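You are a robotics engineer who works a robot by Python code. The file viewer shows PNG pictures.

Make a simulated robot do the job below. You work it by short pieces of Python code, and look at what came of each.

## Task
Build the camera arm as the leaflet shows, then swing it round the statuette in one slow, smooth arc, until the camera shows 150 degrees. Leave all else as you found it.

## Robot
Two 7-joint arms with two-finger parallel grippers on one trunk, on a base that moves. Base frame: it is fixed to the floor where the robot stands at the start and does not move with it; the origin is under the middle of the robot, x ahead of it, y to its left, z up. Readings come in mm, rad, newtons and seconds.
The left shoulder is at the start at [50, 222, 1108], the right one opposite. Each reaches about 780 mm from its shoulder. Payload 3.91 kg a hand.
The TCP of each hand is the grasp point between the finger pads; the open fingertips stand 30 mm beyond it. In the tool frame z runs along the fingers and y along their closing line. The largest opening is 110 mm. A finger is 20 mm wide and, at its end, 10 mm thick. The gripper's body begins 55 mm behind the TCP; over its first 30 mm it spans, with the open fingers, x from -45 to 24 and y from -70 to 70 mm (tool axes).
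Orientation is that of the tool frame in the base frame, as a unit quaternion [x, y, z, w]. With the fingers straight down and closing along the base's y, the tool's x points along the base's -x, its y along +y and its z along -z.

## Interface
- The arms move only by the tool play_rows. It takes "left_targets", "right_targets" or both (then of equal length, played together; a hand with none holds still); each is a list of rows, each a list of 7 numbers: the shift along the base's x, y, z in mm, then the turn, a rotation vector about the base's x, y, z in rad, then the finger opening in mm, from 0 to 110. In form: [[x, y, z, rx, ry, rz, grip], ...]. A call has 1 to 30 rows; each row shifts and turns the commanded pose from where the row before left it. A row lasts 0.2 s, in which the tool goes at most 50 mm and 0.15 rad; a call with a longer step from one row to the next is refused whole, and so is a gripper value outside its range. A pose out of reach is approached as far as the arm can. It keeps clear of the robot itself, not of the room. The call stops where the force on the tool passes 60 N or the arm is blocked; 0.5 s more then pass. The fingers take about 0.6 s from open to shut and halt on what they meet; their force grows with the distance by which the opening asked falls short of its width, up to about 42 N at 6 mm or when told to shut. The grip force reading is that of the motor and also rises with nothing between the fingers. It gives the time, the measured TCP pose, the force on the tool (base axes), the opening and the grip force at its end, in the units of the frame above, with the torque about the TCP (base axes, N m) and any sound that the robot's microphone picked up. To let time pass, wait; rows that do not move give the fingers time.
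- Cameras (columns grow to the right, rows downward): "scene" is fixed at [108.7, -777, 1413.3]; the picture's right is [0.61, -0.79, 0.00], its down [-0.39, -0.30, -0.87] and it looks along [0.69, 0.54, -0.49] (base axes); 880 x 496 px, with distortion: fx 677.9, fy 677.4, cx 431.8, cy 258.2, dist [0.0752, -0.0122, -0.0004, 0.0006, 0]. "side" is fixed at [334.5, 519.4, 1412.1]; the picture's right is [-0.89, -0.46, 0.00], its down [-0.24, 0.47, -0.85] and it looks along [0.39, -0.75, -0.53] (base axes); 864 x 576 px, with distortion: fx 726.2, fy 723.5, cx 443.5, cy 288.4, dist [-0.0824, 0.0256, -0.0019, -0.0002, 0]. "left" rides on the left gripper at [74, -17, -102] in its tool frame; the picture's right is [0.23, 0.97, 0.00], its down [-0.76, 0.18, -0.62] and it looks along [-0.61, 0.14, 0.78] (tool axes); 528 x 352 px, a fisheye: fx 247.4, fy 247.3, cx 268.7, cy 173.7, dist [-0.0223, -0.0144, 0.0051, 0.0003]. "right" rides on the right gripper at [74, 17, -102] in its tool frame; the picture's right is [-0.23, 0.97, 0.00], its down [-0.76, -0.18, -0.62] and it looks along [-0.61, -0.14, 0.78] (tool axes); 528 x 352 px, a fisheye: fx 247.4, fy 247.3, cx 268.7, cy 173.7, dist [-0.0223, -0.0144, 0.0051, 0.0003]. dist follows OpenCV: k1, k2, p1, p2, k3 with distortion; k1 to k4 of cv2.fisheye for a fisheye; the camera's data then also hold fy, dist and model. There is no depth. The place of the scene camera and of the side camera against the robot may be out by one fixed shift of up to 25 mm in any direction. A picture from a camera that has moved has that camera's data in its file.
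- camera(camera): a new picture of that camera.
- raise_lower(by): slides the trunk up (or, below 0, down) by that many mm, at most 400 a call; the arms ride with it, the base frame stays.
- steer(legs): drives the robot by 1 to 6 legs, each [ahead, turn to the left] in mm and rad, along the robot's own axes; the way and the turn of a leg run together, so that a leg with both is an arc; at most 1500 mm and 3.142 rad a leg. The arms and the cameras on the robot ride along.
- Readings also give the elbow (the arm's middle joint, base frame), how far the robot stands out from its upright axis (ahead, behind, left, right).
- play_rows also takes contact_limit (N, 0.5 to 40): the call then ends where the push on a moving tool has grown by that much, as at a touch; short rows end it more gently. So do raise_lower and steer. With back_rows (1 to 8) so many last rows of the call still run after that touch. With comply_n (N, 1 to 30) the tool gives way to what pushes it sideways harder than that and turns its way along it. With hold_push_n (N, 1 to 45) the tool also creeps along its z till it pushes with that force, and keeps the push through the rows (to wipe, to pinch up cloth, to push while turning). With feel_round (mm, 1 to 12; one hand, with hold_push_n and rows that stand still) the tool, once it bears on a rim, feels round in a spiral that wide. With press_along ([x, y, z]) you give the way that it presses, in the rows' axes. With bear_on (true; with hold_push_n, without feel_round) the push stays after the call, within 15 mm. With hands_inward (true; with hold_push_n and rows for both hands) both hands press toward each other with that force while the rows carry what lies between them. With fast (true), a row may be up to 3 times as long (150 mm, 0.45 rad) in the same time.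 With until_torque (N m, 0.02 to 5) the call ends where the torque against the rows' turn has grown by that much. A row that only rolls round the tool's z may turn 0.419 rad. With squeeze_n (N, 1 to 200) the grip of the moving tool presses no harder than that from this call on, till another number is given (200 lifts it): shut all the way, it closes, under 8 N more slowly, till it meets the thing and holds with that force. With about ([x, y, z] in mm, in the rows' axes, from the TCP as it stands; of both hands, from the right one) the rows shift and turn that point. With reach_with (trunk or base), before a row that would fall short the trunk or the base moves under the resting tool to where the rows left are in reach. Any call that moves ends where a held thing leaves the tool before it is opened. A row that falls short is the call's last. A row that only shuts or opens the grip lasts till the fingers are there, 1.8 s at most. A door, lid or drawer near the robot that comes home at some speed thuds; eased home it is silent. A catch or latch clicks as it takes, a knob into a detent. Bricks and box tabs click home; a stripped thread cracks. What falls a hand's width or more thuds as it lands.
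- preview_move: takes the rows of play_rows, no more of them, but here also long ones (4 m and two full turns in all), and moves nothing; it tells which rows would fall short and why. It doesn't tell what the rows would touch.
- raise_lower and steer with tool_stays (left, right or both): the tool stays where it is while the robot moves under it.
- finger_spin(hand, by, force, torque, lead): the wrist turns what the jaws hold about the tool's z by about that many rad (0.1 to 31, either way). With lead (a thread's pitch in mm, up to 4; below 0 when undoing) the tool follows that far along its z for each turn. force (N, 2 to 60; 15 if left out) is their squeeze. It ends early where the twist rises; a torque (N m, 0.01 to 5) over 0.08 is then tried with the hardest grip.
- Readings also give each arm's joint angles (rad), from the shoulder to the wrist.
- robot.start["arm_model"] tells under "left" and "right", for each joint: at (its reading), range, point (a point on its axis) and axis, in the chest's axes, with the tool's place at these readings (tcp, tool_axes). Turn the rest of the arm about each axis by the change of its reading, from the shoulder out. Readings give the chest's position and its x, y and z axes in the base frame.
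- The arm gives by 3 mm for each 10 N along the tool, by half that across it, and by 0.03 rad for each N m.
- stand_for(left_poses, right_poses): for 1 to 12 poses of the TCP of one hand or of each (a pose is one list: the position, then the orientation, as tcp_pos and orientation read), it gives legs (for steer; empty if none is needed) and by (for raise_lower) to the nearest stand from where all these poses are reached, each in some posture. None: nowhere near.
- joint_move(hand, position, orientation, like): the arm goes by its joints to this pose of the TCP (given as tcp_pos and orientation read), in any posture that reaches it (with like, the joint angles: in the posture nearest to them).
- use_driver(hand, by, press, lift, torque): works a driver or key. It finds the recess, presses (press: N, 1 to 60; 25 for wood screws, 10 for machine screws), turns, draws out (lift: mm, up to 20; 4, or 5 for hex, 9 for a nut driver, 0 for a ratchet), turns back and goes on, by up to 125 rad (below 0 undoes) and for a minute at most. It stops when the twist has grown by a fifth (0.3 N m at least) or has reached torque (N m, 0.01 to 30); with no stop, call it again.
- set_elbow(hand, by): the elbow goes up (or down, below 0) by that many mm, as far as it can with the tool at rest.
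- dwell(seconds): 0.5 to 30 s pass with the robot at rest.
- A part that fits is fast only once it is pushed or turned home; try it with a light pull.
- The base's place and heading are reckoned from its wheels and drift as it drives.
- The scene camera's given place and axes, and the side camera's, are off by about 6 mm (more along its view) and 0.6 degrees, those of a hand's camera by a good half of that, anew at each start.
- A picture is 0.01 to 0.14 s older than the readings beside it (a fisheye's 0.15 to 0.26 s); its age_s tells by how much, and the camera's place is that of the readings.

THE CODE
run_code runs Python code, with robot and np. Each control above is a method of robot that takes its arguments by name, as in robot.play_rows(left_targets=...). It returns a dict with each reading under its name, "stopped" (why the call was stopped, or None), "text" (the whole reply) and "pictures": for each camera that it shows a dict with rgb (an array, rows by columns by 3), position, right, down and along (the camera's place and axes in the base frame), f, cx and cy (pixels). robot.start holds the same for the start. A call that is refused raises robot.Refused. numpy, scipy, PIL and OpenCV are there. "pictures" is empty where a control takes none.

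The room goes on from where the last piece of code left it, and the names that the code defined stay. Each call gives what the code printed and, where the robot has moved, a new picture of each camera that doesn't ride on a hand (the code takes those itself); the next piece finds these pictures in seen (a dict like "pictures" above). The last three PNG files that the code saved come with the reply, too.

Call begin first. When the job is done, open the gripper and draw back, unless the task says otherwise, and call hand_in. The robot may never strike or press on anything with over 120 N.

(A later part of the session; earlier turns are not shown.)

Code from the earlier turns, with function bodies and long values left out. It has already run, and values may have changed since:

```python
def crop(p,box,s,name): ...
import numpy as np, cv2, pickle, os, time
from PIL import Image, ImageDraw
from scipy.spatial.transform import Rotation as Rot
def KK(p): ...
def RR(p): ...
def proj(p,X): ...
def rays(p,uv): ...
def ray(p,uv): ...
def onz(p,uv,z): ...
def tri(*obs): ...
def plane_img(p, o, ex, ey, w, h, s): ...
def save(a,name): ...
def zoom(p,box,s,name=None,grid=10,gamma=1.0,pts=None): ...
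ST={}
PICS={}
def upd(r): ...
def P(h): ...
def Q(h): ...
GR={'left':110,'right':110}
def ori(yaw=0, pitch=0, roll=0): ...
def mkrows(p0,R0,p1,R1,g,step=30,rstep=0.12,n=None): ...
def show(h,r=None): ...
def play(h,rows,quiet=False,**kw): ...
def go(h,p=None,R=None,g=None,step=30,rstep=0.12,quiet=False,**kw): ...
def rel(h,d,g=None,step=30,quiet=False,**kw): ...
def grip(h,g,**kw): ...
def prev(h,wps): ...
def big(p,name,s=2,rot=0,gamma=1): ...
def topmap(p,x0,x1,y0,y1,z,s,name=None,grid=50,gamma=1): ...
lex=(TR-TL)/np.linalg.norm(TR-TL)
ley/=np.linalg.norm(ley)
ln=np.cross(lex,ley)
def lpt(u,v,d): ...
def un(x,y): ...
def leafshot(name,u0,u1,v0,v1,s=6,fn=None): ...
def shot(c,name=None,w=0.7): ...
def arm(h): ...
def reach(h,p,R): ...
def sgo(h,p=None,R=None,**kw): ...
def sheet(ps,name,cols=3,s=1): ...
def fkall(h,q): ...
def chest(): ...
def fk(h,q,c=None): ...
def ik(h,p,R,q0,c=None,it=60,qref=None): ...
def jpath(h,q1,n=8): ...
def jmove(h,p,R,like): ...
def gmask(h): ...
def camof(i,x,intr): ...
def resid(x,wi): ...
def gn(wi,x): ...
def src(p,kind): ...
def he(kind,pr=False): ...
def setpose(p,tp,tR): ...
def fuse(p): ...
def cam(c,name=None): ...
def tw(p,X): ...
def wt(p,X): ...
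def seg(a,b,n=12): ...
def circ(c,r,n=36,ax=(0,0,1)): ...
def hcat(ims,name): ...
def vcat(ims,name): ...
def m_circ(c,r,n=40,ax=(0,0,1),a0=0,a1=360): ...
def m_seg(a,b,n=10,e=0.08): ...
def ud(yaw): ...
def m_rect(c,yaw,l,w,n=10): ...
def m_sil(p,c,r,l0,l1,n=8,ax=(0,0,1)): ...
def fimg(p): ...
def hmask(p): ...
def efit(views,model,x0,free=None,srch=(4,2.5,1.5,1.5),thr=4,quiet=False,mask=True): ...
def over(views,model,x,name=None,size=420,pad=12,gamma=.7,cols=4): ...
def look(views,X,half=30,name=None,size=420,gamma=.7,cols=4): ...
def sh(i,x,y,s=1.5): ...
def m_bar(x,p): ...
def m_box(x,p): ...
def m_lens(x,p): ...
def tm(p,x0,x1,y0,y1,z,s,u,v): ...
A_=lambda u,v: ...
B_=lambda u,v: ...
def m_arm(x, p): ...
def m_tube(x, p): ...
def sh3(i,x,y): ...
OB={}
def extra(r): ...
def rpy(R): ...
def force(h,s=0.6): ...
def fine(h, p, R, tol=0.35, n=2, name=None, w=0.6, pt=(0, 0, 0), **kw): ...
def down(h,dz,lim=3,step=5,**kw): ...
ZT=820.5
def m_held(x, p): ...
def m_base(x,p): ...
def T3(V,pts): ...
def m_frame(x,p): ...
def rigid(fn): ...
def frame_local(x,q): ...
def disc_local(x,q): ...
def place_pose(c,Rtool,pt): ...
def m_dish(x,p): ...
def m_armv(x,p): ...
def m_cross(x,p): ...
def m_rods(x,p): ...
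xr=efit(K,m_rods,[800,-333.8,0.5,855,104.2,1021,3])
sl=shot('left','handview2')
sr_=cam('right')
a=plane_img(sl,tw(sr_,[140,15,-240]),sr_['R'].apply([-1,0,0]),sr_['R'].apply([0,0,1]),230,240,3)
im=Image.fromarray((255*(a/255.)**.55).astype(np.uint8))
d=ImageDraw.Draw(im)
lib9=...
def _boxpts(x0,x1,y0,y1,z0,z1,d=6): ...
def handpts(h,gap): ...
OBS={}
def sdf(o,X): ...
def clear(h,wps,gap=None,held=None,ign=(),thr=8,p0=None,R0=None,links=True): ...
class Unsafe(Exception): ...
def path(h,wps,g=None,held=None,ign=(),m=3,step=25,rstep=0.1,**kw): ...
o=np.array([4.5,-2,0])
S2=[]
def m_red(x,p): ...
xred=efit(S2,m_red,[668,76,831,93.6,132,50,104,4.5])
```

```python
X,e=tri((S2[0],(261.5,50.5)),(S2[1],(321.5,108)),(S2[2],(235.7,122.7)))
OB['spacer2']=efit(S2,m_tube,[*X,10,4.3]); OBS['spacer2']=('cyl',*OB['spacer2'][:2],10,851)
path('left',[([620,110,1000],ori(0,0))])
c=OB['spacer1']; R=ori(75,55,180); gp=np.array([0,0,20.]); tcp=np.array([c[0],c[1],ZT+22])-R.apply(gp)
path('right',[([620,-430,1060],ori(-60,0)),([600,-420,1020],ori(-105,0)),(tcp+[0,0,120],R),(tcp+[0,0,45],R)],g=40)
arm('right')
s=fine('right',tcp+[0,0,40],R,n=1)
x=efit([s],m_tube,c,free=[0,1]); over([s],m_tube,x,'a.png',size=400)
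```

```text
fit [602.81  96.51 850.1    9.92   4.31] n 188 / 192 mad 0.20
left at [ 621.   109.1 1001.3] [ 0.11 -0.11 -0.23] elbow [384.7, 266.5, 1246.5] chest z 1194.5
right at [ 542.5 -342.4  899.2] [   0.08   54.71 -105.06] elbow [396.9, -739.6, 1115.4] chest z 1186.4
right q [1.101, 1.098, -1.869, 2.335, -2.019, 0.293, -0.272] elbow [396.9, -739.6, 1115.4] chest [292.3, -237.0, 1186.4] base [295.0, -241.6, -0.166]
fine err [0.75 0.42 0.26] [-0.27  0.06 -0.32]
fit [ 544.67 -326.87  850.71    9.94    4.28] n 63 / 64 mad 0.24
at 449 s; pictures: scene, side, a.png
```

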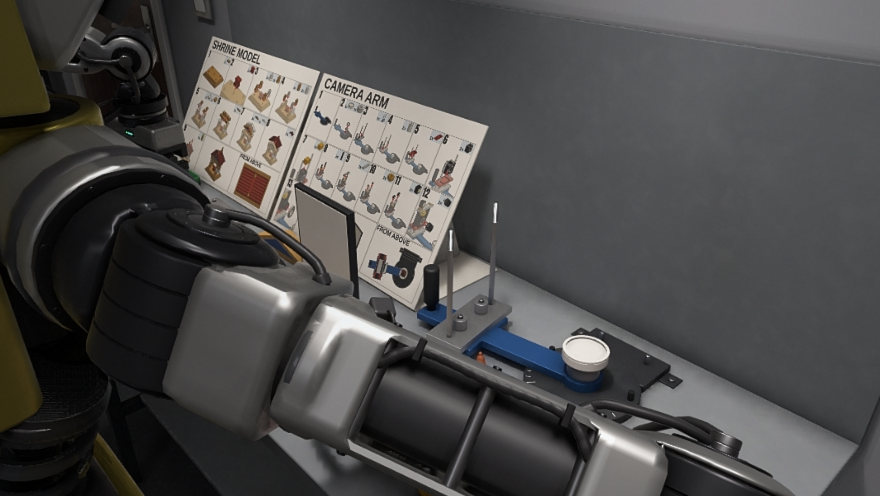

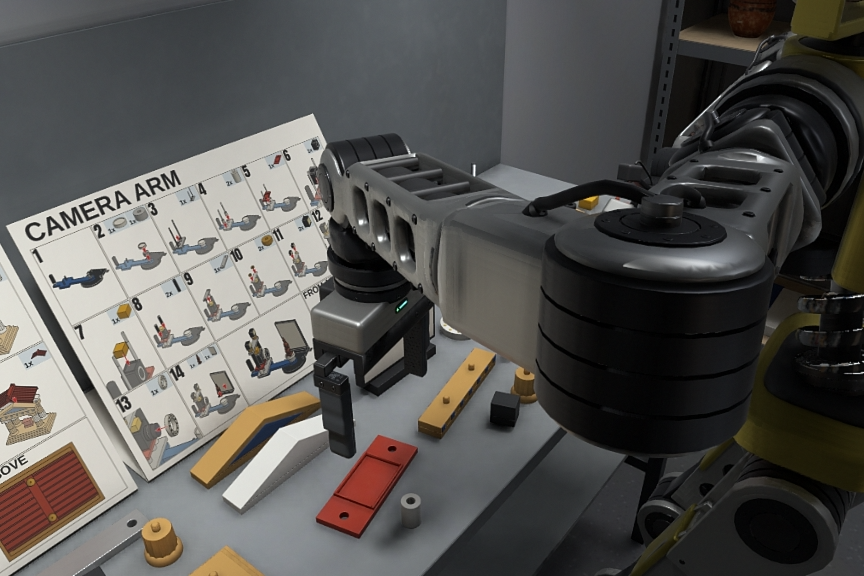

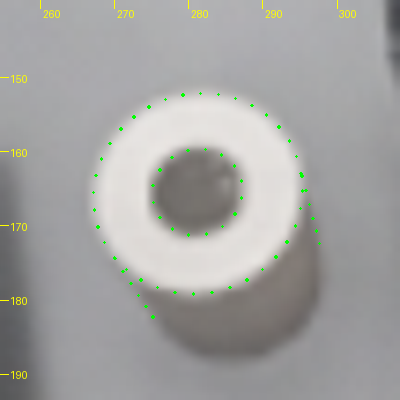

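```python
print(clear('right',[(tcp,R)],ign=['spacer1'],thr=12), reach('right',tcp,R))
down('right',40,lim=4,step=4); arm('right')
grip('right',0,squeeze_n=30)
g=shot('right','g_sp1'); print(g['T'],tcp)
rel('right',[0,0,60],step=10,quiet=True)
del OBS['spacer1']
s=shot('right')
def tube_local(x,q): return np.concatenate([m_circ([0,0,0],x[0],36),m_circ([0,0,0],x[1],16),m_sil(q,[0,0,0],x[0],-x[2]+1,-1,8)])
mT=rigid(tube_local); mT.R0=g['R'].inv()
x0=np.array([*wt(g,c[:3]),0,0,0,c[3],c[4],30]); print(x0)
def fit_flat(s,m,x0,Rg,yaw=False,**kw):
    # fit only the sideways shift of a held thing (its height is known from the grasp)
    A=Rg.inv().as_matrix()
    def mm(y,p):
        x=np.array(x0,float); x[:3]+=A@[y[0],y[1],0]; x[3:6]=np.degrees((Rot.from_rotvec(np.radians(y[2])*A[:,2])*Rot.from_rotvec(np.radians(x0[3:6]))).as_rotvec()); mm.x=x; return m(x,p)
    y=efit([s],mm,[0,0,0],free=[0,1,2] if yaw else [0,1],**kw); mm(y,s); return mm.x
xT=fit_flat(s,mT,x0,g['R']); over([s],mT,xT,'a.png',size=400)
```

```text
close: {('finger', 'table'): (8.1, [541.0, -342.0, 854.0])}
8.1 (True, 'every row is in reach')
right p [ 540.6 -343.3  853.8] rpy [  -0.02   55.21 -104.77] F [0.3, -0.2, 0.5] T [-0.03, 0.02, -0.02] gap 40.0 gf 0.0 t 451.4 
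right q [1.021, 1.035, -1.918, 2.21, -2.021, 0.19, -0.365] elbow [404.4, -733.5, 1094.9] chest [292.3, -237.1, 1186.4] base [295.0, -241.6, -0.166]
right p [ 540.1 -343.   855.3] rpy [  -0.11   55.32 -104.74] F [0.0, -0.8, -0.1] T [0.01, -0.04, 0.01] gap 18.8 gf 24.3 t 452.9 
[ 540.65 -342.4   855.26] [ 540.68 -342.15  853.97]
[ 5.73  0.06 16.26  0.    0.    0.    9.94  4.28 30.  ]
fit [ 0.03 -0.1   0.  ] n 38 / 68 mad 0.22
at 456 s; pictures: scene, side, a.png
```

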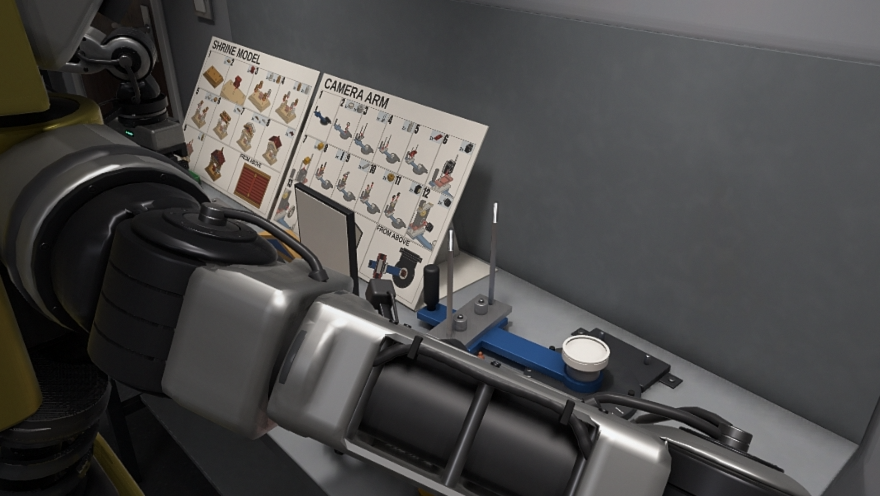

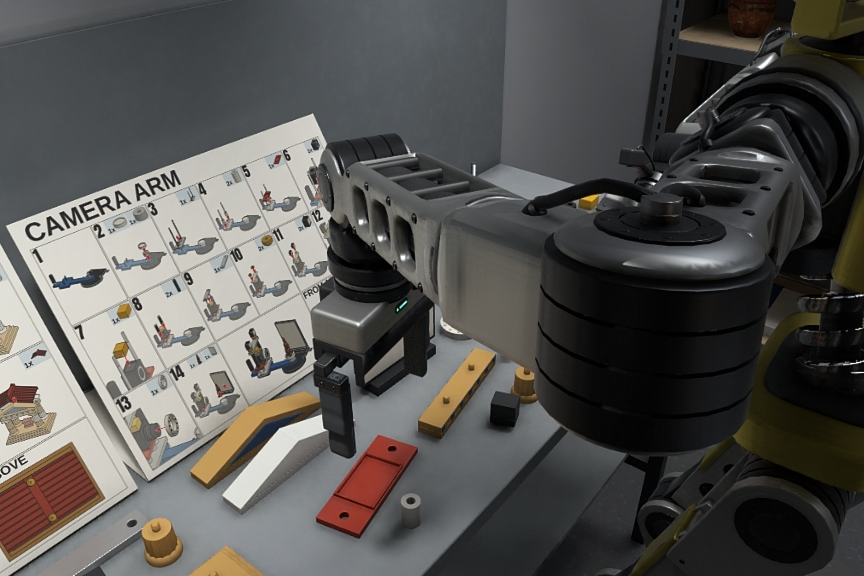

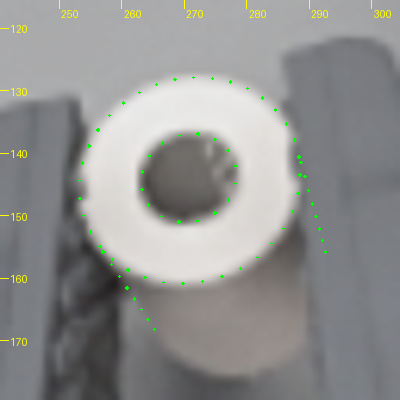

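```python
RF=np.array([851.6,-333.3]); RN=np.array([747.6,-333.3])
def Rz(a): return Rot.from_euler('z',a,degrees=True)
pb=xT[:3]+g['R'].inv().apply([0,0,-30.2])   # bottom centre of the spacer in the tool frame
R=Rz(-8)*g['R']
held=np.array([[*(pb+g['R'].inv().apply([0,0,z])),11] for z in(10,20)])
top=place_pose([*RF,1045],R,pb)
path('right',[([560,-370,1090],R),([800,-400,1090],R),(top,R)],held=held)
arm('right')
print(clear('right',[(place_pose([*RF,870],R,pb),R)],ign=[('finger','rodF')],thr=20)); print(reach('right',place_pose([*RF,870],R,pb),R))
s=fine('right',[*RF,1028],R,pt=pb,n=1)
x=efit([s],m_rods,xr,free=[0,1]); print(tw(s,pb)); over([s],m_rods,x,'a.png',size=700)
```

```text
Traceback (most recent call last):
  File "code62", line 8, in <module>
    path('right',[([560,-370,1090],R),([800,-400,1090],R),(top,R)],held=held)
    ~~~~^^^^^^^^^^^^^^^^^^^^^^^^^^^^^^^^^^^^^^^^^^^^^^^^^^^^^^^^^^^^^^^^^^^^^
Unsafe: right hand would fall short: row 1 (row 1: joint 4 at its end (1 is at the shoulder); short by 106.0 mm and 0.087 rad; another posture of the arm reaches the last pose; with reach_with the robot looks for a place from which the rows are in reach)
at 456 s; pictures: scene, side
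```

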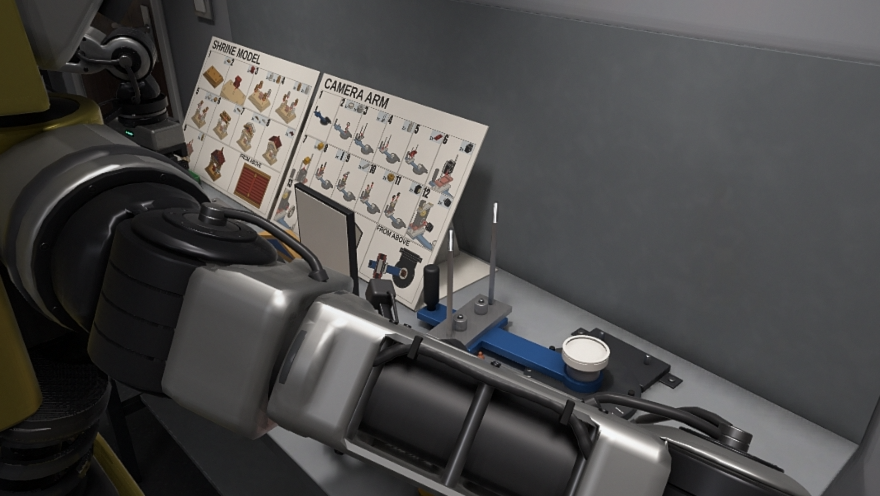

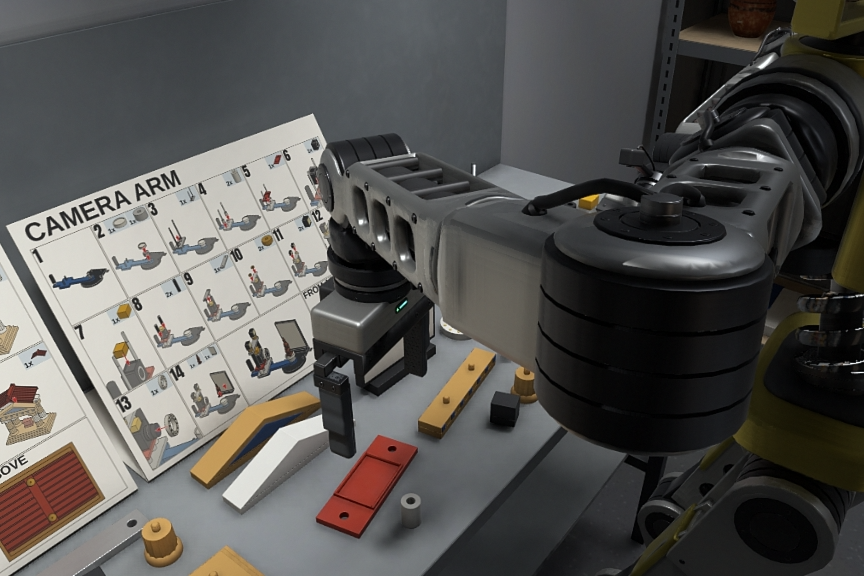

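```python
path('right',[([570,-350,965],R),([690,-400,1020],R),([740,-400,1085],R),([800,-390,1090],R),(top,R)],held=held)
arm('right')
print(clear('right',[(place_pose([*RF,870],R,pb),R)],ign=[('finger','rodF')],thr=20)); print(reach('right',place_pose([*RF,870],R,pb),R))
s=fine('right',[*RF,1028],R,pt=pb,n=1)
x=efit([s],m_rods,xr,free=[0,1]); print(tw(s,pb)); over([s],m_rods,x,'a.png',size=700)
```

```text
right at [ 844.6 -349.2 1078. ] [  -0.11   55.26 -112.89] elbow [541.0, -647.8, 1173.3] chest z 1190.3
right q [1.494, 0.562, -1.459, 1.374, -1.047, 0.831, -0.757] elbow [541.0, -647.8, 1173.3] chest [294.0, -238.3, 1190.3] base [295.0, -241.6, -0.166]
  close: {('finger', 'bossF'): (3.8, [845.0, -349.0, 905.0])}
3.8
(True, 'every row is in reach')
fine err [-0.26 -1.05 -1.06] [0.04 0.07 0.11]
fit [ 799.58 -333.52   -0.05  856.45  104.   1022.22    3.67] n 40 / 160 mad 0.24
[ 851.93 -332.29 1029.06]
at 462 s; pictures: scene, side, a.png
```

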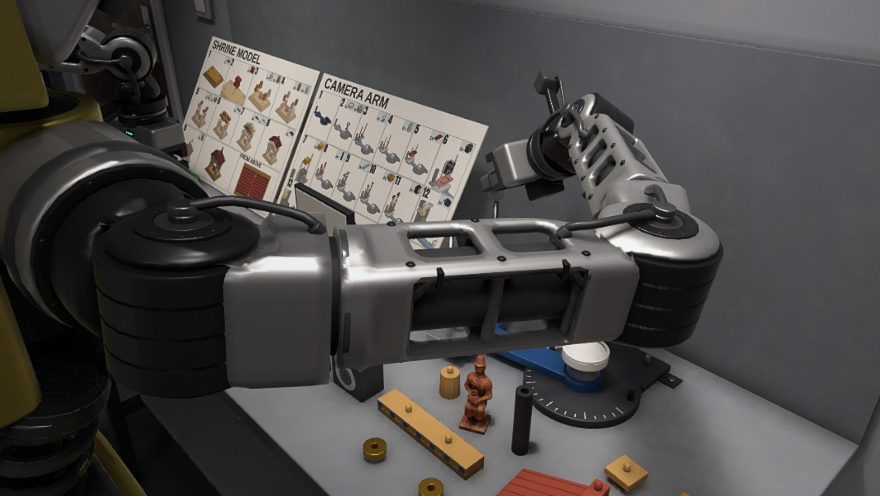

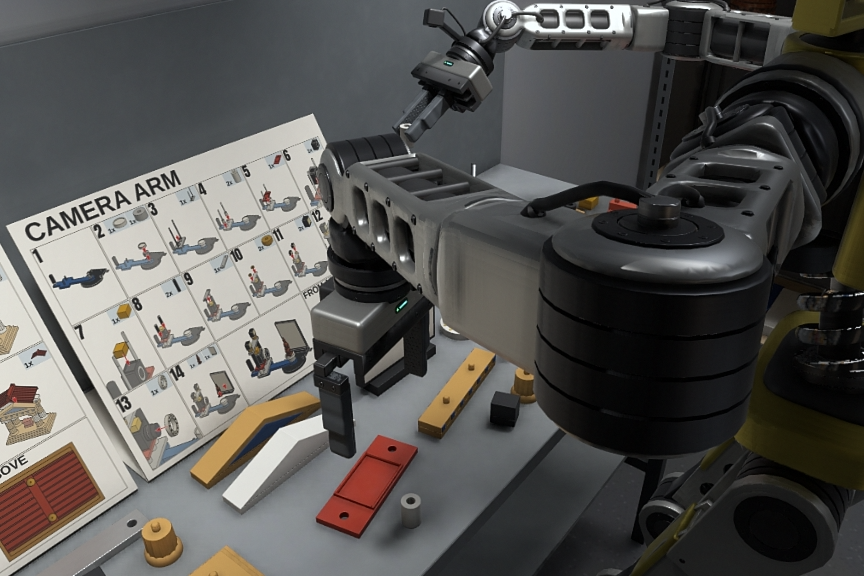

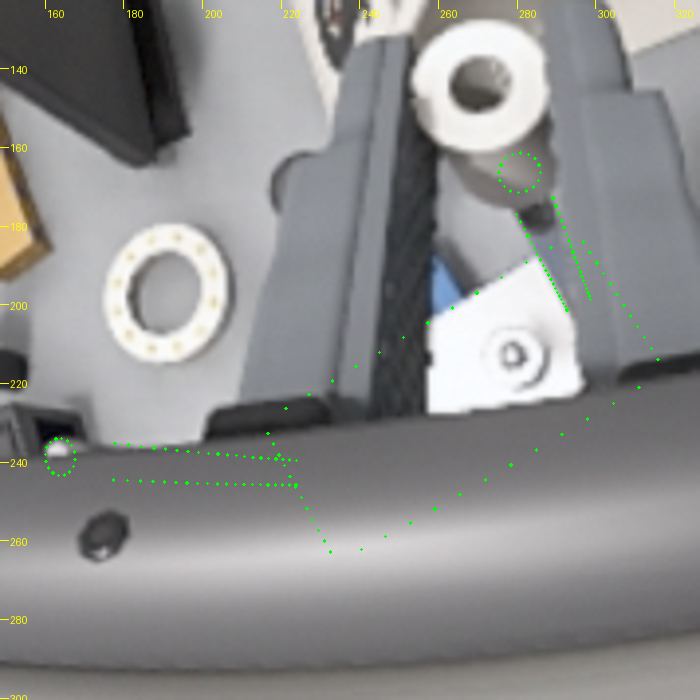

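```python
e=RF+[0,-0.2]-tw(s,pb)[:2]
rel('right',[e[0]*.8,e[1]*.8,-4],step=2,quiet=True); s=shot('right'); print(tw(s,pb))
down('right',12,lim=3,step=1)
s=shot('right'); print(tw(s,pb),force('right'))
```

```text
[ 852.73 -334.32 1025.33]
right p [ 844.2 -349.6 1048.9] rpy [   0.14   55.29 -112.76] F [0.3, 0.5, 0.1] T [-0.01, -0.01, 0.01] gap 18.8 gf 25.2 t 466.3 
[ 851.34 -333.72 1013.99] (array([ 0.5, -0.1,  0. ]), array([ 0.  ,  0.02, -0.01]))
at 468 s; pictures: scene, side
```

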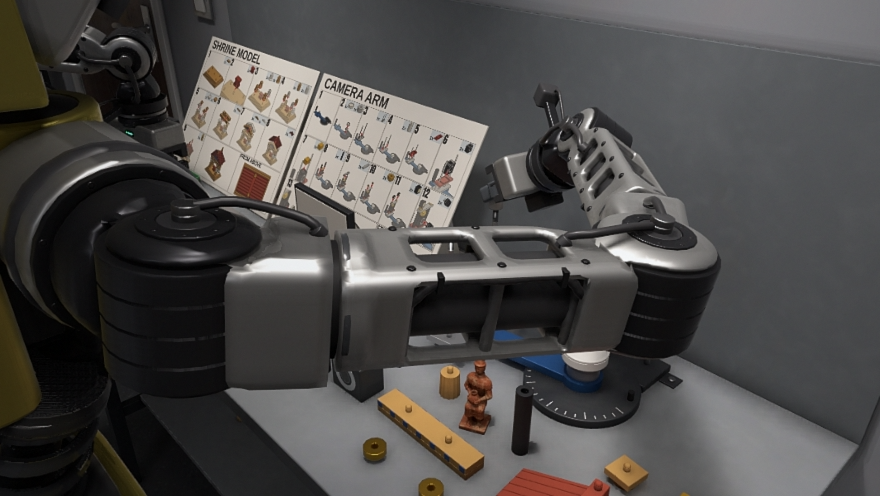

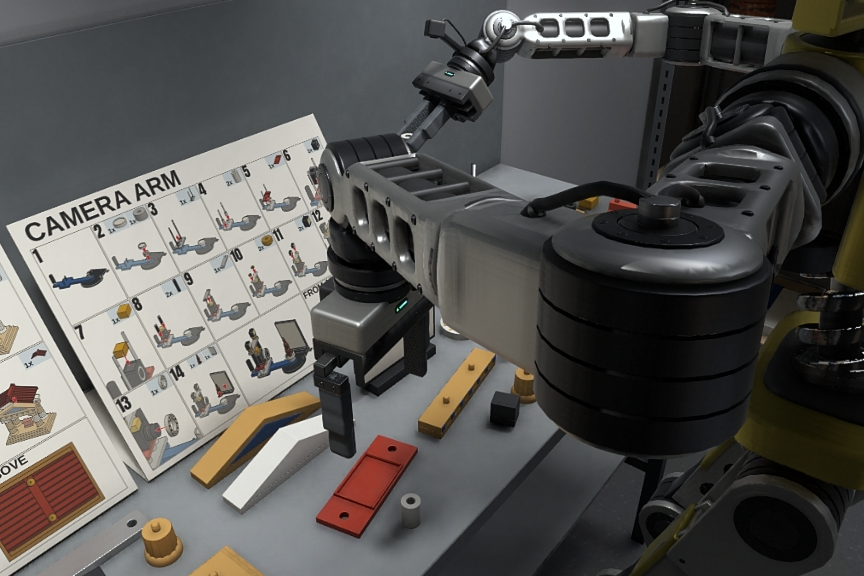

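```python
down('right',70,lim=6,step=5); s=shot('right'); print(tw(s,pb),force('right'))
if not ST['stopped']:
    down('right',tw(s,pb)[2]-871,lim=6,step=5); s=shot('right'); print(tw(s,pb),force('right'))
if tw(s,pb)[2]<875:
    grip('right',28)
    s=shot('right'); big(s,'a.png',1.5)
    d=-Q('right').apply([0,0,1])
    rel('right',d*45,step=5,contact_limit=5)
arm('right')
```

```text
>> stopped in row 7 (right hand): the force on the tool changed by as much as was asked; the commanded pose now lies on the row's line, as far along as the tool got
right p [ 845.3 -347.6 1026.7] rpy [   0.14   55.29 -112.76] F [-0.1, -0.5, 1.4] T [0.0, 0.01, -0.02] gap 18.8 gf 24.9 t 469.4 STOP stopped in row 7 (right hand): the force on the tool changed by as much as was asked; the commanded pose now lies on the row's line, as far along as the tool got
[ 852.1  -332.36  992.2 ] (array([ 0.2, -0.2,  0.8]), array([ 0.  , -0.02, -0.03]))
   >> stopped in row 3 (right hand): the force on the tool changed by as much as was asked; the commanded pose now lies on the row's line, as far along as the tool got
right p [ 845.3 -347.5 1026.7] rpy [   0.14   55.29 -112.76] F [0.4, 0.1, 0.7] T [-0.03, 0.0, 0.02] gap 18.8 gf 25.0 t 471.8 STOP stopped in row 3 (right hand): the force on the tool changed by as much as was asked; the commanded pose now lies on the row's line, as far along as the tool got
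[ 852.4  -332.51  992.36] (array([-0.2, -0.2,  0.6]), array([ 0.01,  0.01, -0.01]))
right q [1.388, 0.548, -1.461, 1.346, -1.07, 0.775, -0.838] elbow [542.2, -643.8, 1143.5] chest [294.1, -238.2, 1190.3] base [295.0, -241.6, -0.166]
at 473 s; pictures: scene, side
```

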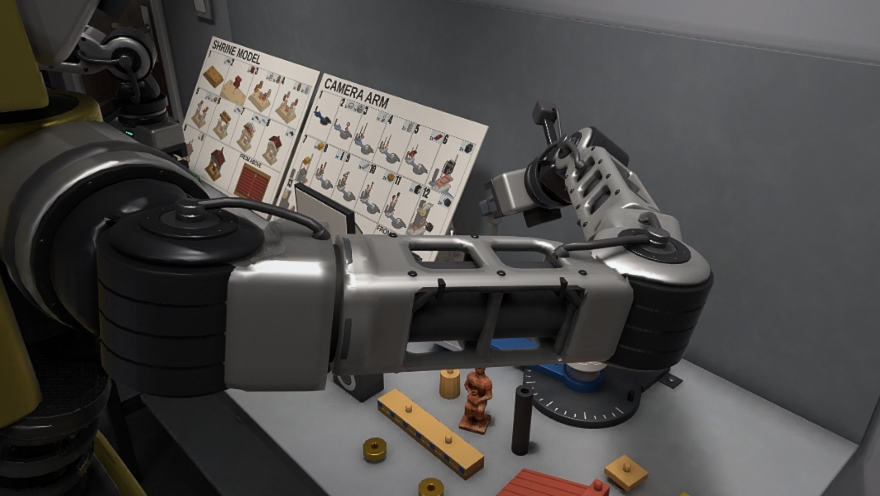

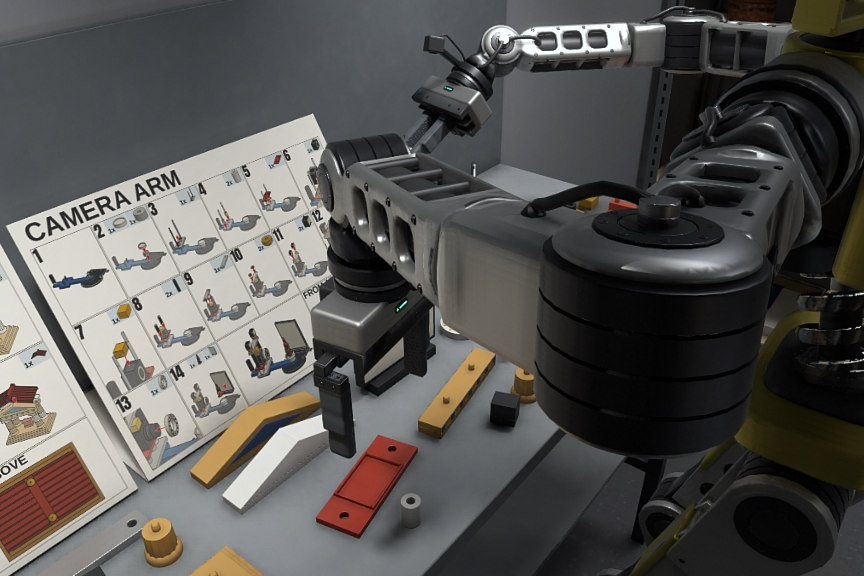

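```python
s=shot('right','stuck1')
i1=zoom(s,(230,110,320,200),6,gamma=.7,pts=proj(s,np.r_[circ([*RF,1022.2],3.7,12)]))
i2=look([PICS['k4'],PICS['k3'],PICS['h_frame']][:1],[*RN,1003],25,size=540)
h=PICS['h_frame']; i3=zoom(h,(440,125,510,195),540/70,gamma=.8)
hcat([i1,i2,i3],'a.png'); print(proj(PICS['k4'],[[*RN,992],[*RN,1022]]))
```

```text
[[344.92  45.34]
 [359.41  82.54]]
at 474 s; pictures: scene, side, a.png
```

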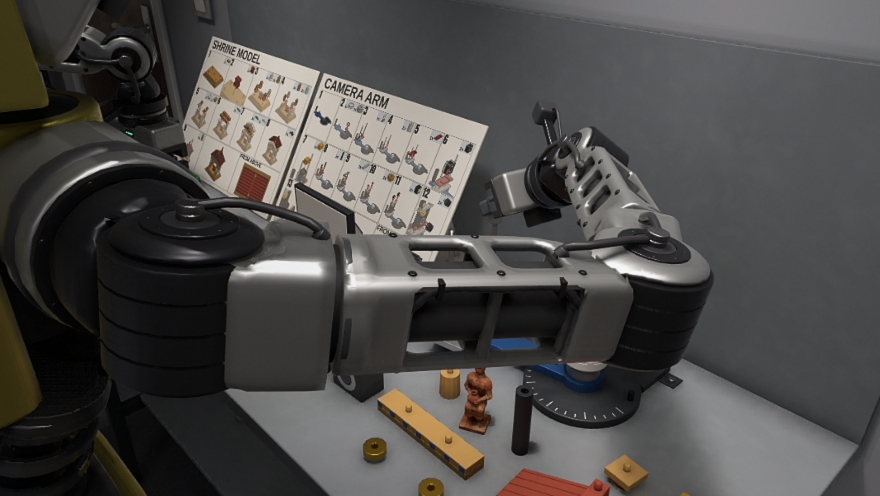

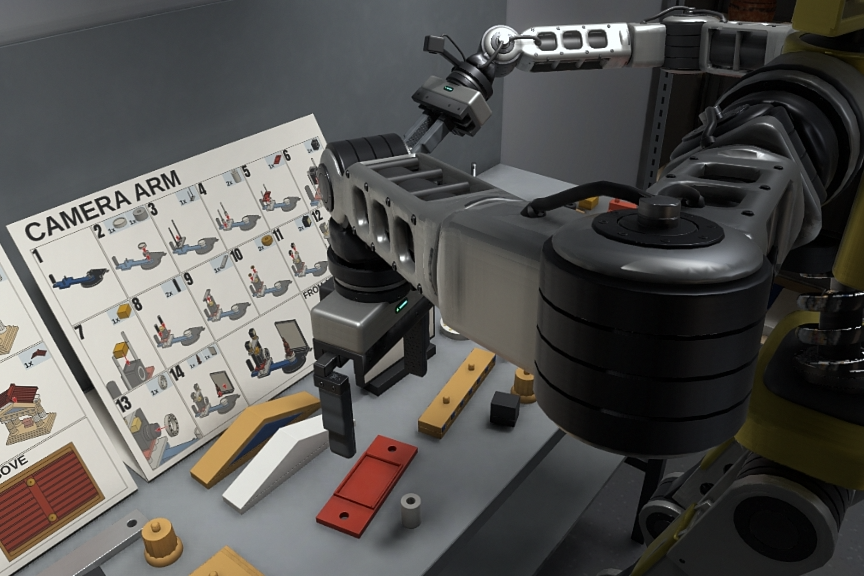

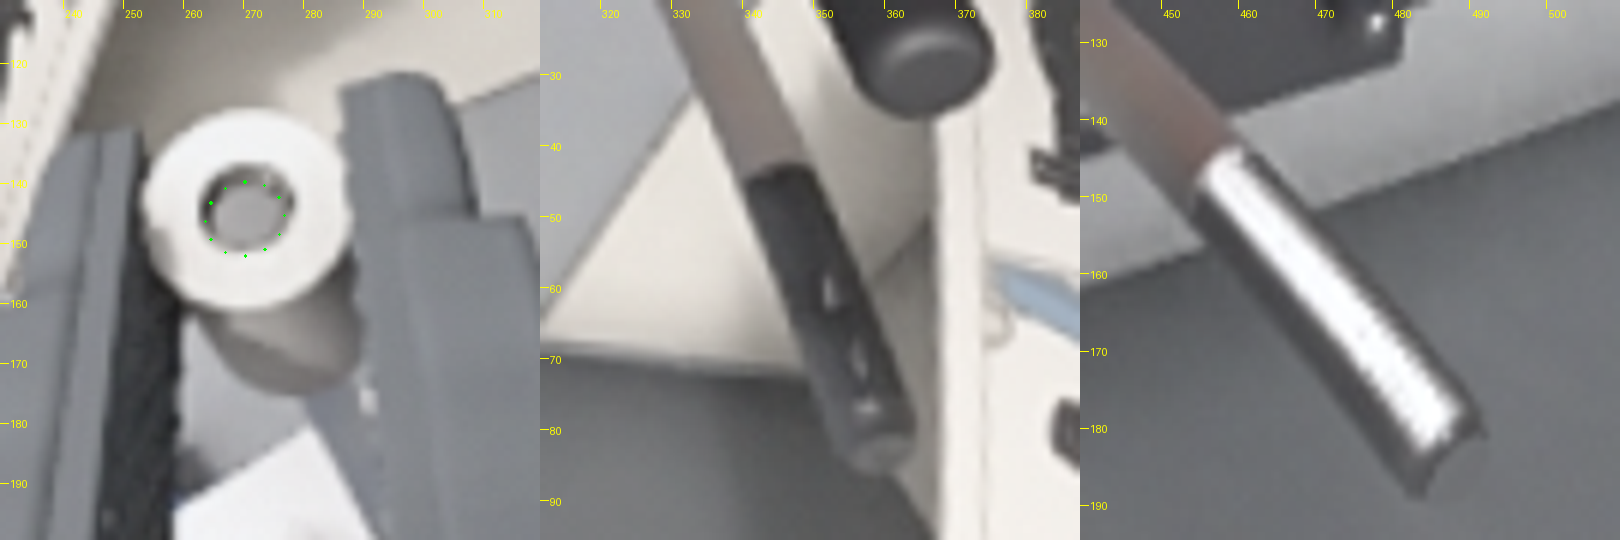

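```python
rel('right',[-0.6,-1.0,0],quiet=True)
down('right',10,lim=6,step=1); s=shot('right'); print(tw(s,pb),force('right'))
```

```text
>> stopped in row 5 (right hand): the force on the tool changed by as much as was asked; the commanded pose now lies on the row's line, as far along as the tool got
right p [ 845.2 -349.7 1025.9] rpy [   0.26   55.67 -112.73] F [0.1, 1.0, 1.5] T [0.03, 0.01, 0.01] gap 18.8 gf 25.4 t 475.8 STOP stopped in row 5 (right hand): the force on the tool changed by as much as was asked; the commanded pose now lies on the row's line, as far along as the tool got
[ 851.55 -334.44  991.85] (array([-0.6, -0.4,  0.4]), array([ 0.01, -0.02, -0.01]))
at 477 s; pictures: scene, side
```

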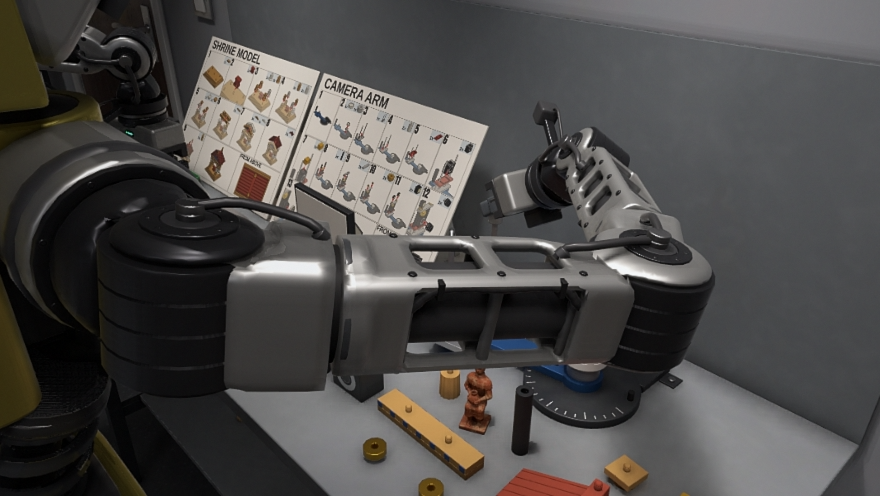

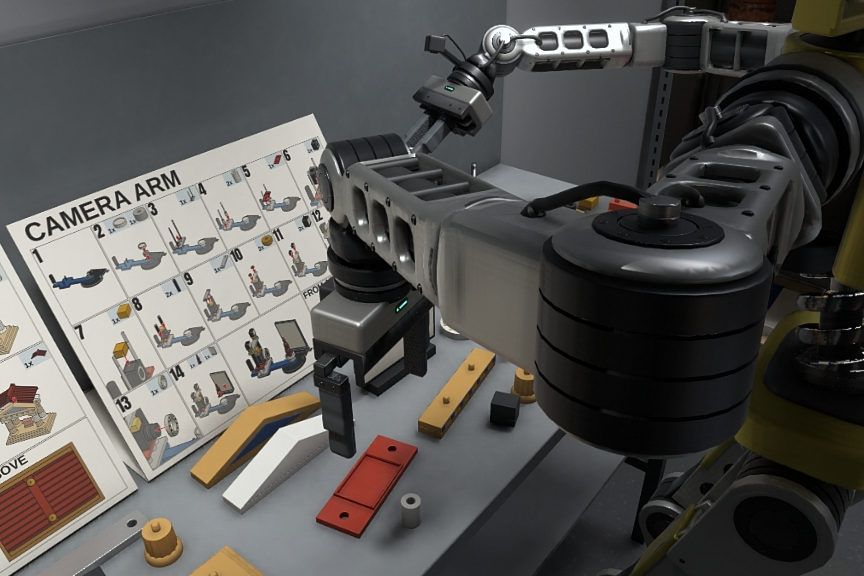

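```python
rel('right',[0,0.9,0.5],quiet=True)
r=play('right',[[0,0,0,0,0,0,0]]*5,hold_push_n=5,feel_round=2,press_along=[0,0,-1])
s=shot('right'); print(tw(s,pb),force('right'))
```

```text
>> the right tool went since the first touch: [1.7, -0.3, -77.4]
right p [ 846.5 -349.8  948.5] rpy [  -0.23   55.43 -113.07] F [-0.1, -0.6, -0.2] T [-0.01, 0.01, 0.0] gap 18.8 gf 24.9 t 486.5 
[ 853.12 -333.92  914.5 ] (array([ 0. ,  0.3, -0.1]), array([-0.05, -0.01,  0.03]))
at 488 s; pictures: scene, side
```

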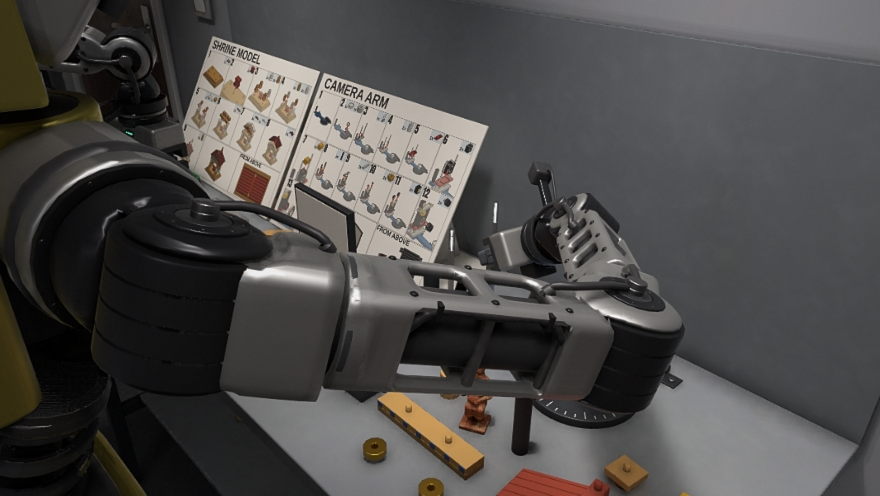

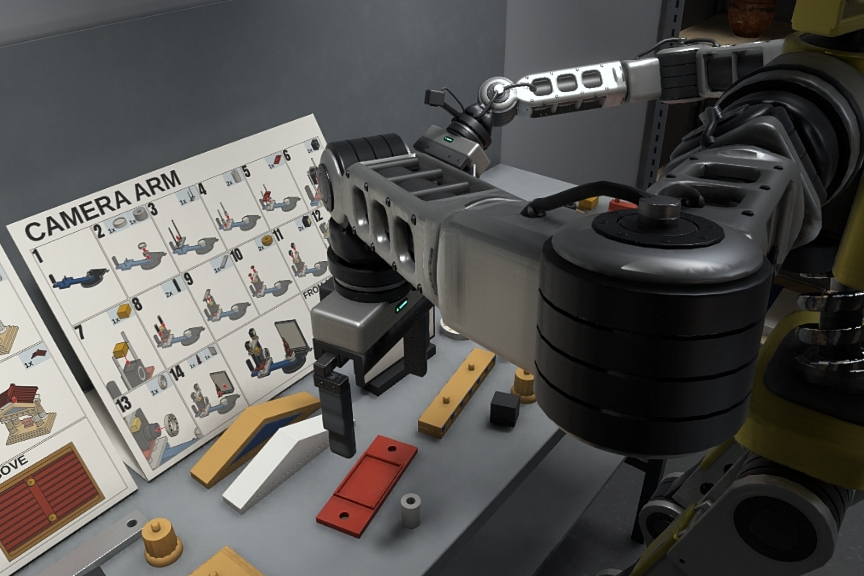

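```python
down('right',tw(s,pb)[2]-871,lim=5,step=4); s=shot('right'); print(tw(s,pb),force('right'))
if tw(s,pb)[2]<877:
    grip('right',28)
    s=shot('right'); 
    d=-Q('right').apply([0,0,1])
    rel('right',d*50,step=5,contact_limit=5)
    s1=shot('right')
    rel('right',[0,-20,70],step=15,quiet=True); s2=shot('right')
    x=efit([s1,s2],m_rods,xr,free=[0,1,2]); xs_=efit([s1,s2],m_tube,[*RF,886.5,10,4],free=[0,1,2])
    over([s1,s2],m_rods,x,'a.png',size=600)
arm('right')
```

```text
right p [ 846.  -349.3  905.5] rpy [  -0.23   55.43 -113.07] F [-1.2, 1.2, -0.6] T [0.04, 0.01, 0.04] gap 18.8 gf 25.0 t 490.3 
[ 852.69 -334.06  870.96] (array([ 0.8,  0.8, -0.9]), array([ 0.  ,  0.01, -0.02]))
right p [ 845.9 -349.5  905.3] rpy [  -0.27   55.2  -112.87] F [-1.1, -0.2, 0.3] T [0.03, 0.05, 0.0] gap 28.7 gf 0.1 t 492.2 
right p [ 830.3 -388.5  933. ] rpy [  -0.15   55.22 -112.62] F [-0.1, 0.1, -0.3] T [0.02, 0.03, 0.02] gap 28.7 gf 0.1 t 495.3 
fit [ 800.5  -334.74    0.11  856.45  104.   1022.22    3.67] n 239 / 320 mad 0.39
fit [ 853.11 -333.73  884.85   10.      4.  ] n 118 / 128 mad 0.43
right q [1.286, 0.684, -1.375, 1.377, -1.044, 0.846, -0.969] elbow [508.4, -673.3, 1126.8] chest [294.1, -238.2, 1190.3] base [295.0, -241.6, -0.166]
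at 498 s; pictures: scene, side, a.png
```

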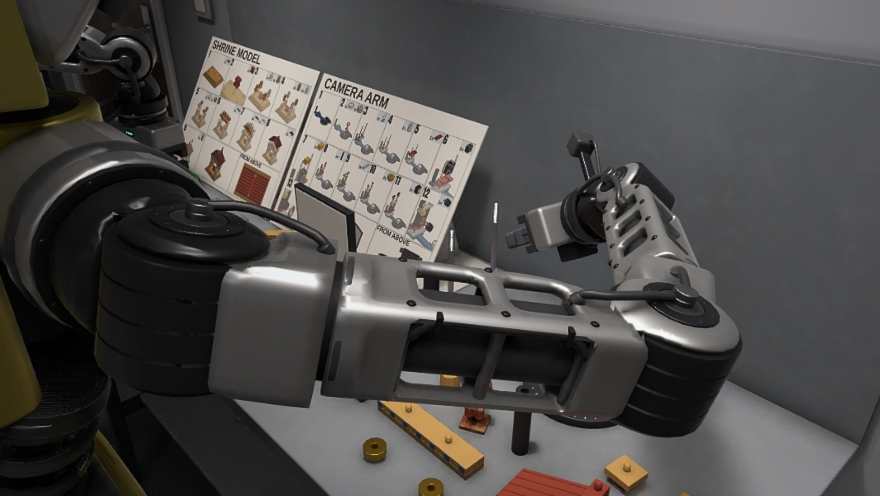

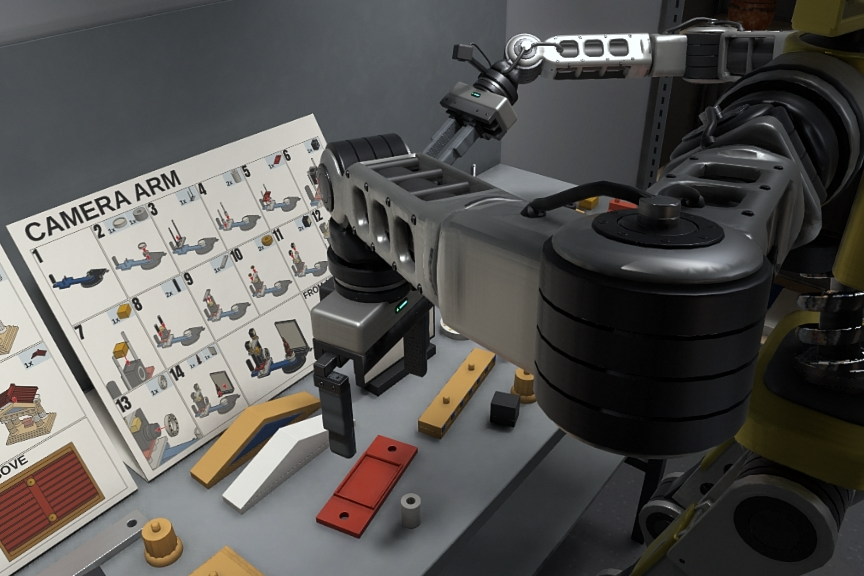

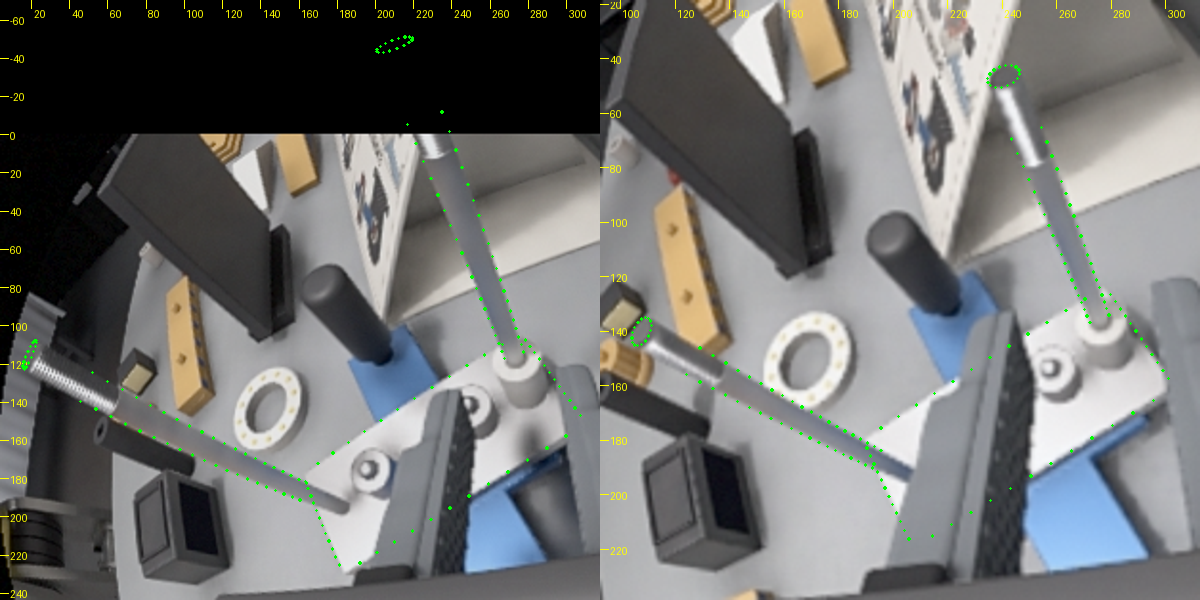

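```python
RF=np.array([852.4,-333.8]); RN=np.array([748.4,-333.9]); xr[:3]=[800.4,-333.85,0.05]
OBS['spF']=('cyl',*RF,10,886); OBS['rodF']=('cyl',*RF,4,1022.5); OBS['rodN']=('cyl',*RN,4,1022.5)
path('right',[([790,-500,1060],Q('right')),([680,-650,1070],ori(-100,0))],g=60)
c=OB['spacer2']; R=ori(-15,45); tcp=np.array([c[0],c[1],ZT+20])-R.apply(gp)
path('left',[(tcp+[15,0,90],R),(tcp+[0,0,40],R)],g=40); arm('left')
s=fine('left',tcp+[0,0,36],R,n=1)
print(clear('left',[(tcp,R)],ign=['spacer2'],thr=12), reach('left',tcp,R))
x=efit([s],m_tube,c,free=[0,1]); over([s],m_tube,x,'a.png',size=400)
```

```text
right at [ 681.5 -651.9 1070.8] [   0.15    0.18 -100.07] elbow [411.0, -743.3, 1212.9] chest z 1190.0
Traceback (most recent call last):
  File "code70", line 6, in <module>
    path('left',[(tcp+[15,0,90],R),(tcp+[0,0,40],R)],g=40); arm('left')
    ~~~~^^^^^^^^^^^^^^^^^^^^^^^^^^^^^^^^^^^^^^^^^^^^^^^^^^
Unsafe: left hand would fall short: row 1, 2 (row 1: joint 4 at its end (1 is at the shoulder); short by 25.0 mm and 0.349 rad; another posture of the arm reaches the last pose; with reach_with the robot looks for a place from which the rows are in reach)
at 501 s; pictures: scene, side
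```

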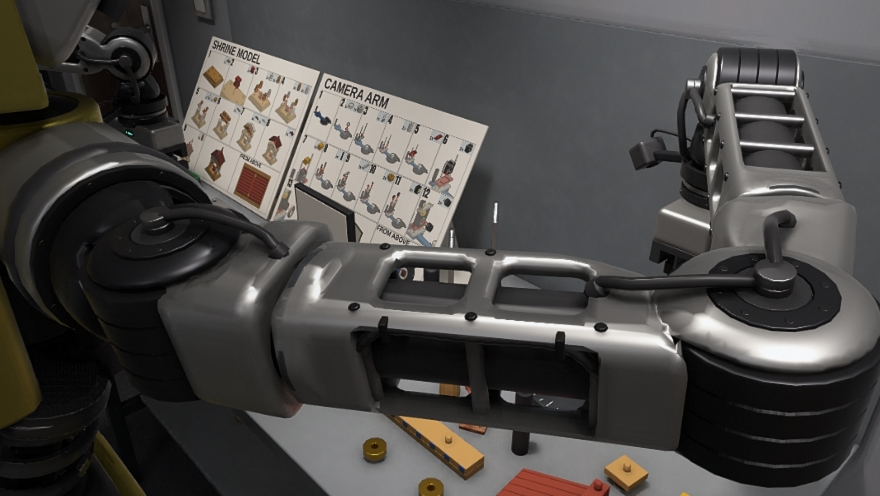

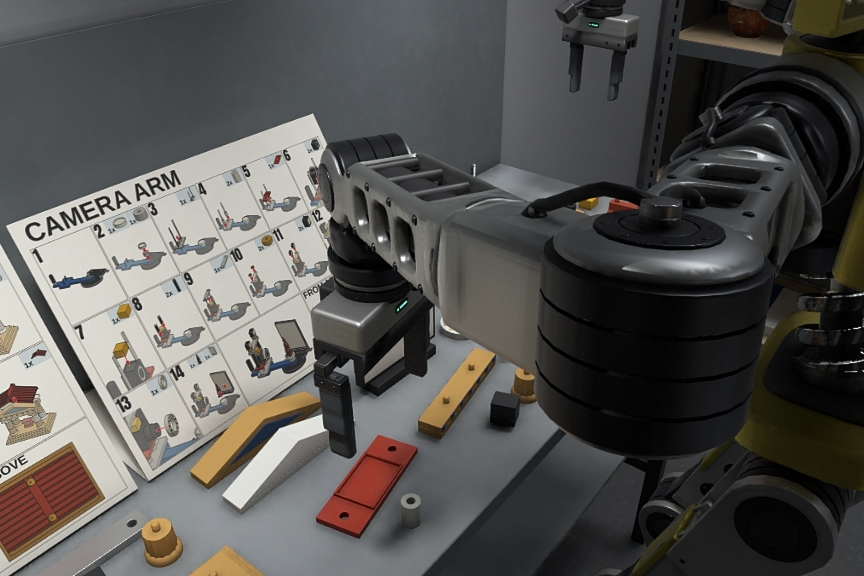

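```python
for y,pi,ro in [(-30,45,0),(-45,45,0),(-60,45,0),(-45,40,0)]:
    R=ori(y,pi,ro); tcp=np.array([c[0],c[1],ZT+20])-R.apply(gp); R2=ori(-10,pi,ro); t2=np.array([*RN,1050])-R2.apply(gp)
    print(y,pi,ro); prev('left',[(tcp+[10,10,70],R),(tcp,R),(tcp+[10,0,70],R),([660,0,1000],R),([640,-150,1070],R2),(t2,R2),(t2-[0,0,174],R2)])
```

```text
-30 45 0
left hand would fall short: row 4, 5, 6, 7 (row 4: joint 4 at its end (1 is at the shoulder); short by 69.0 mm and 0.0 rad; another posture of the arm reaches the last pose; with reach_with the robot looks for a place from which the rows are in reach)
-45 45 0
left hand would fall short: row 1, 2, 5, 6, 7 (row 1: joint 7 at its end (1 is at the shoulder); short by 42.0 mm and 0.593 rad; another posture of the arm reaches the last pose; with reach_with the robot looks for a place from which the rows are in reach)
-60 45 0
left hand would fall short: row 1, 2, 3, 4, 5, 6, 7 (row 1: joint 7 at its end (1 is at the shoulder); short by 51.0 mm and 0.838 rad; another posture of the arm reaches the last pose; with reach_with the robot looks for a place from which the rows are in reach)
-45 40 0
left hand would fall short: row 1, 2, 5, 6, 7 (row 1: joint 7 at its end (1 is at the shoulder); short by 40.0 mm and 0.541 rad; another posture of the arm reaches the last pose; with reach_with the robot looks for a place from which the rows are in reach)
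at 501 s; pictures: scene, side
```

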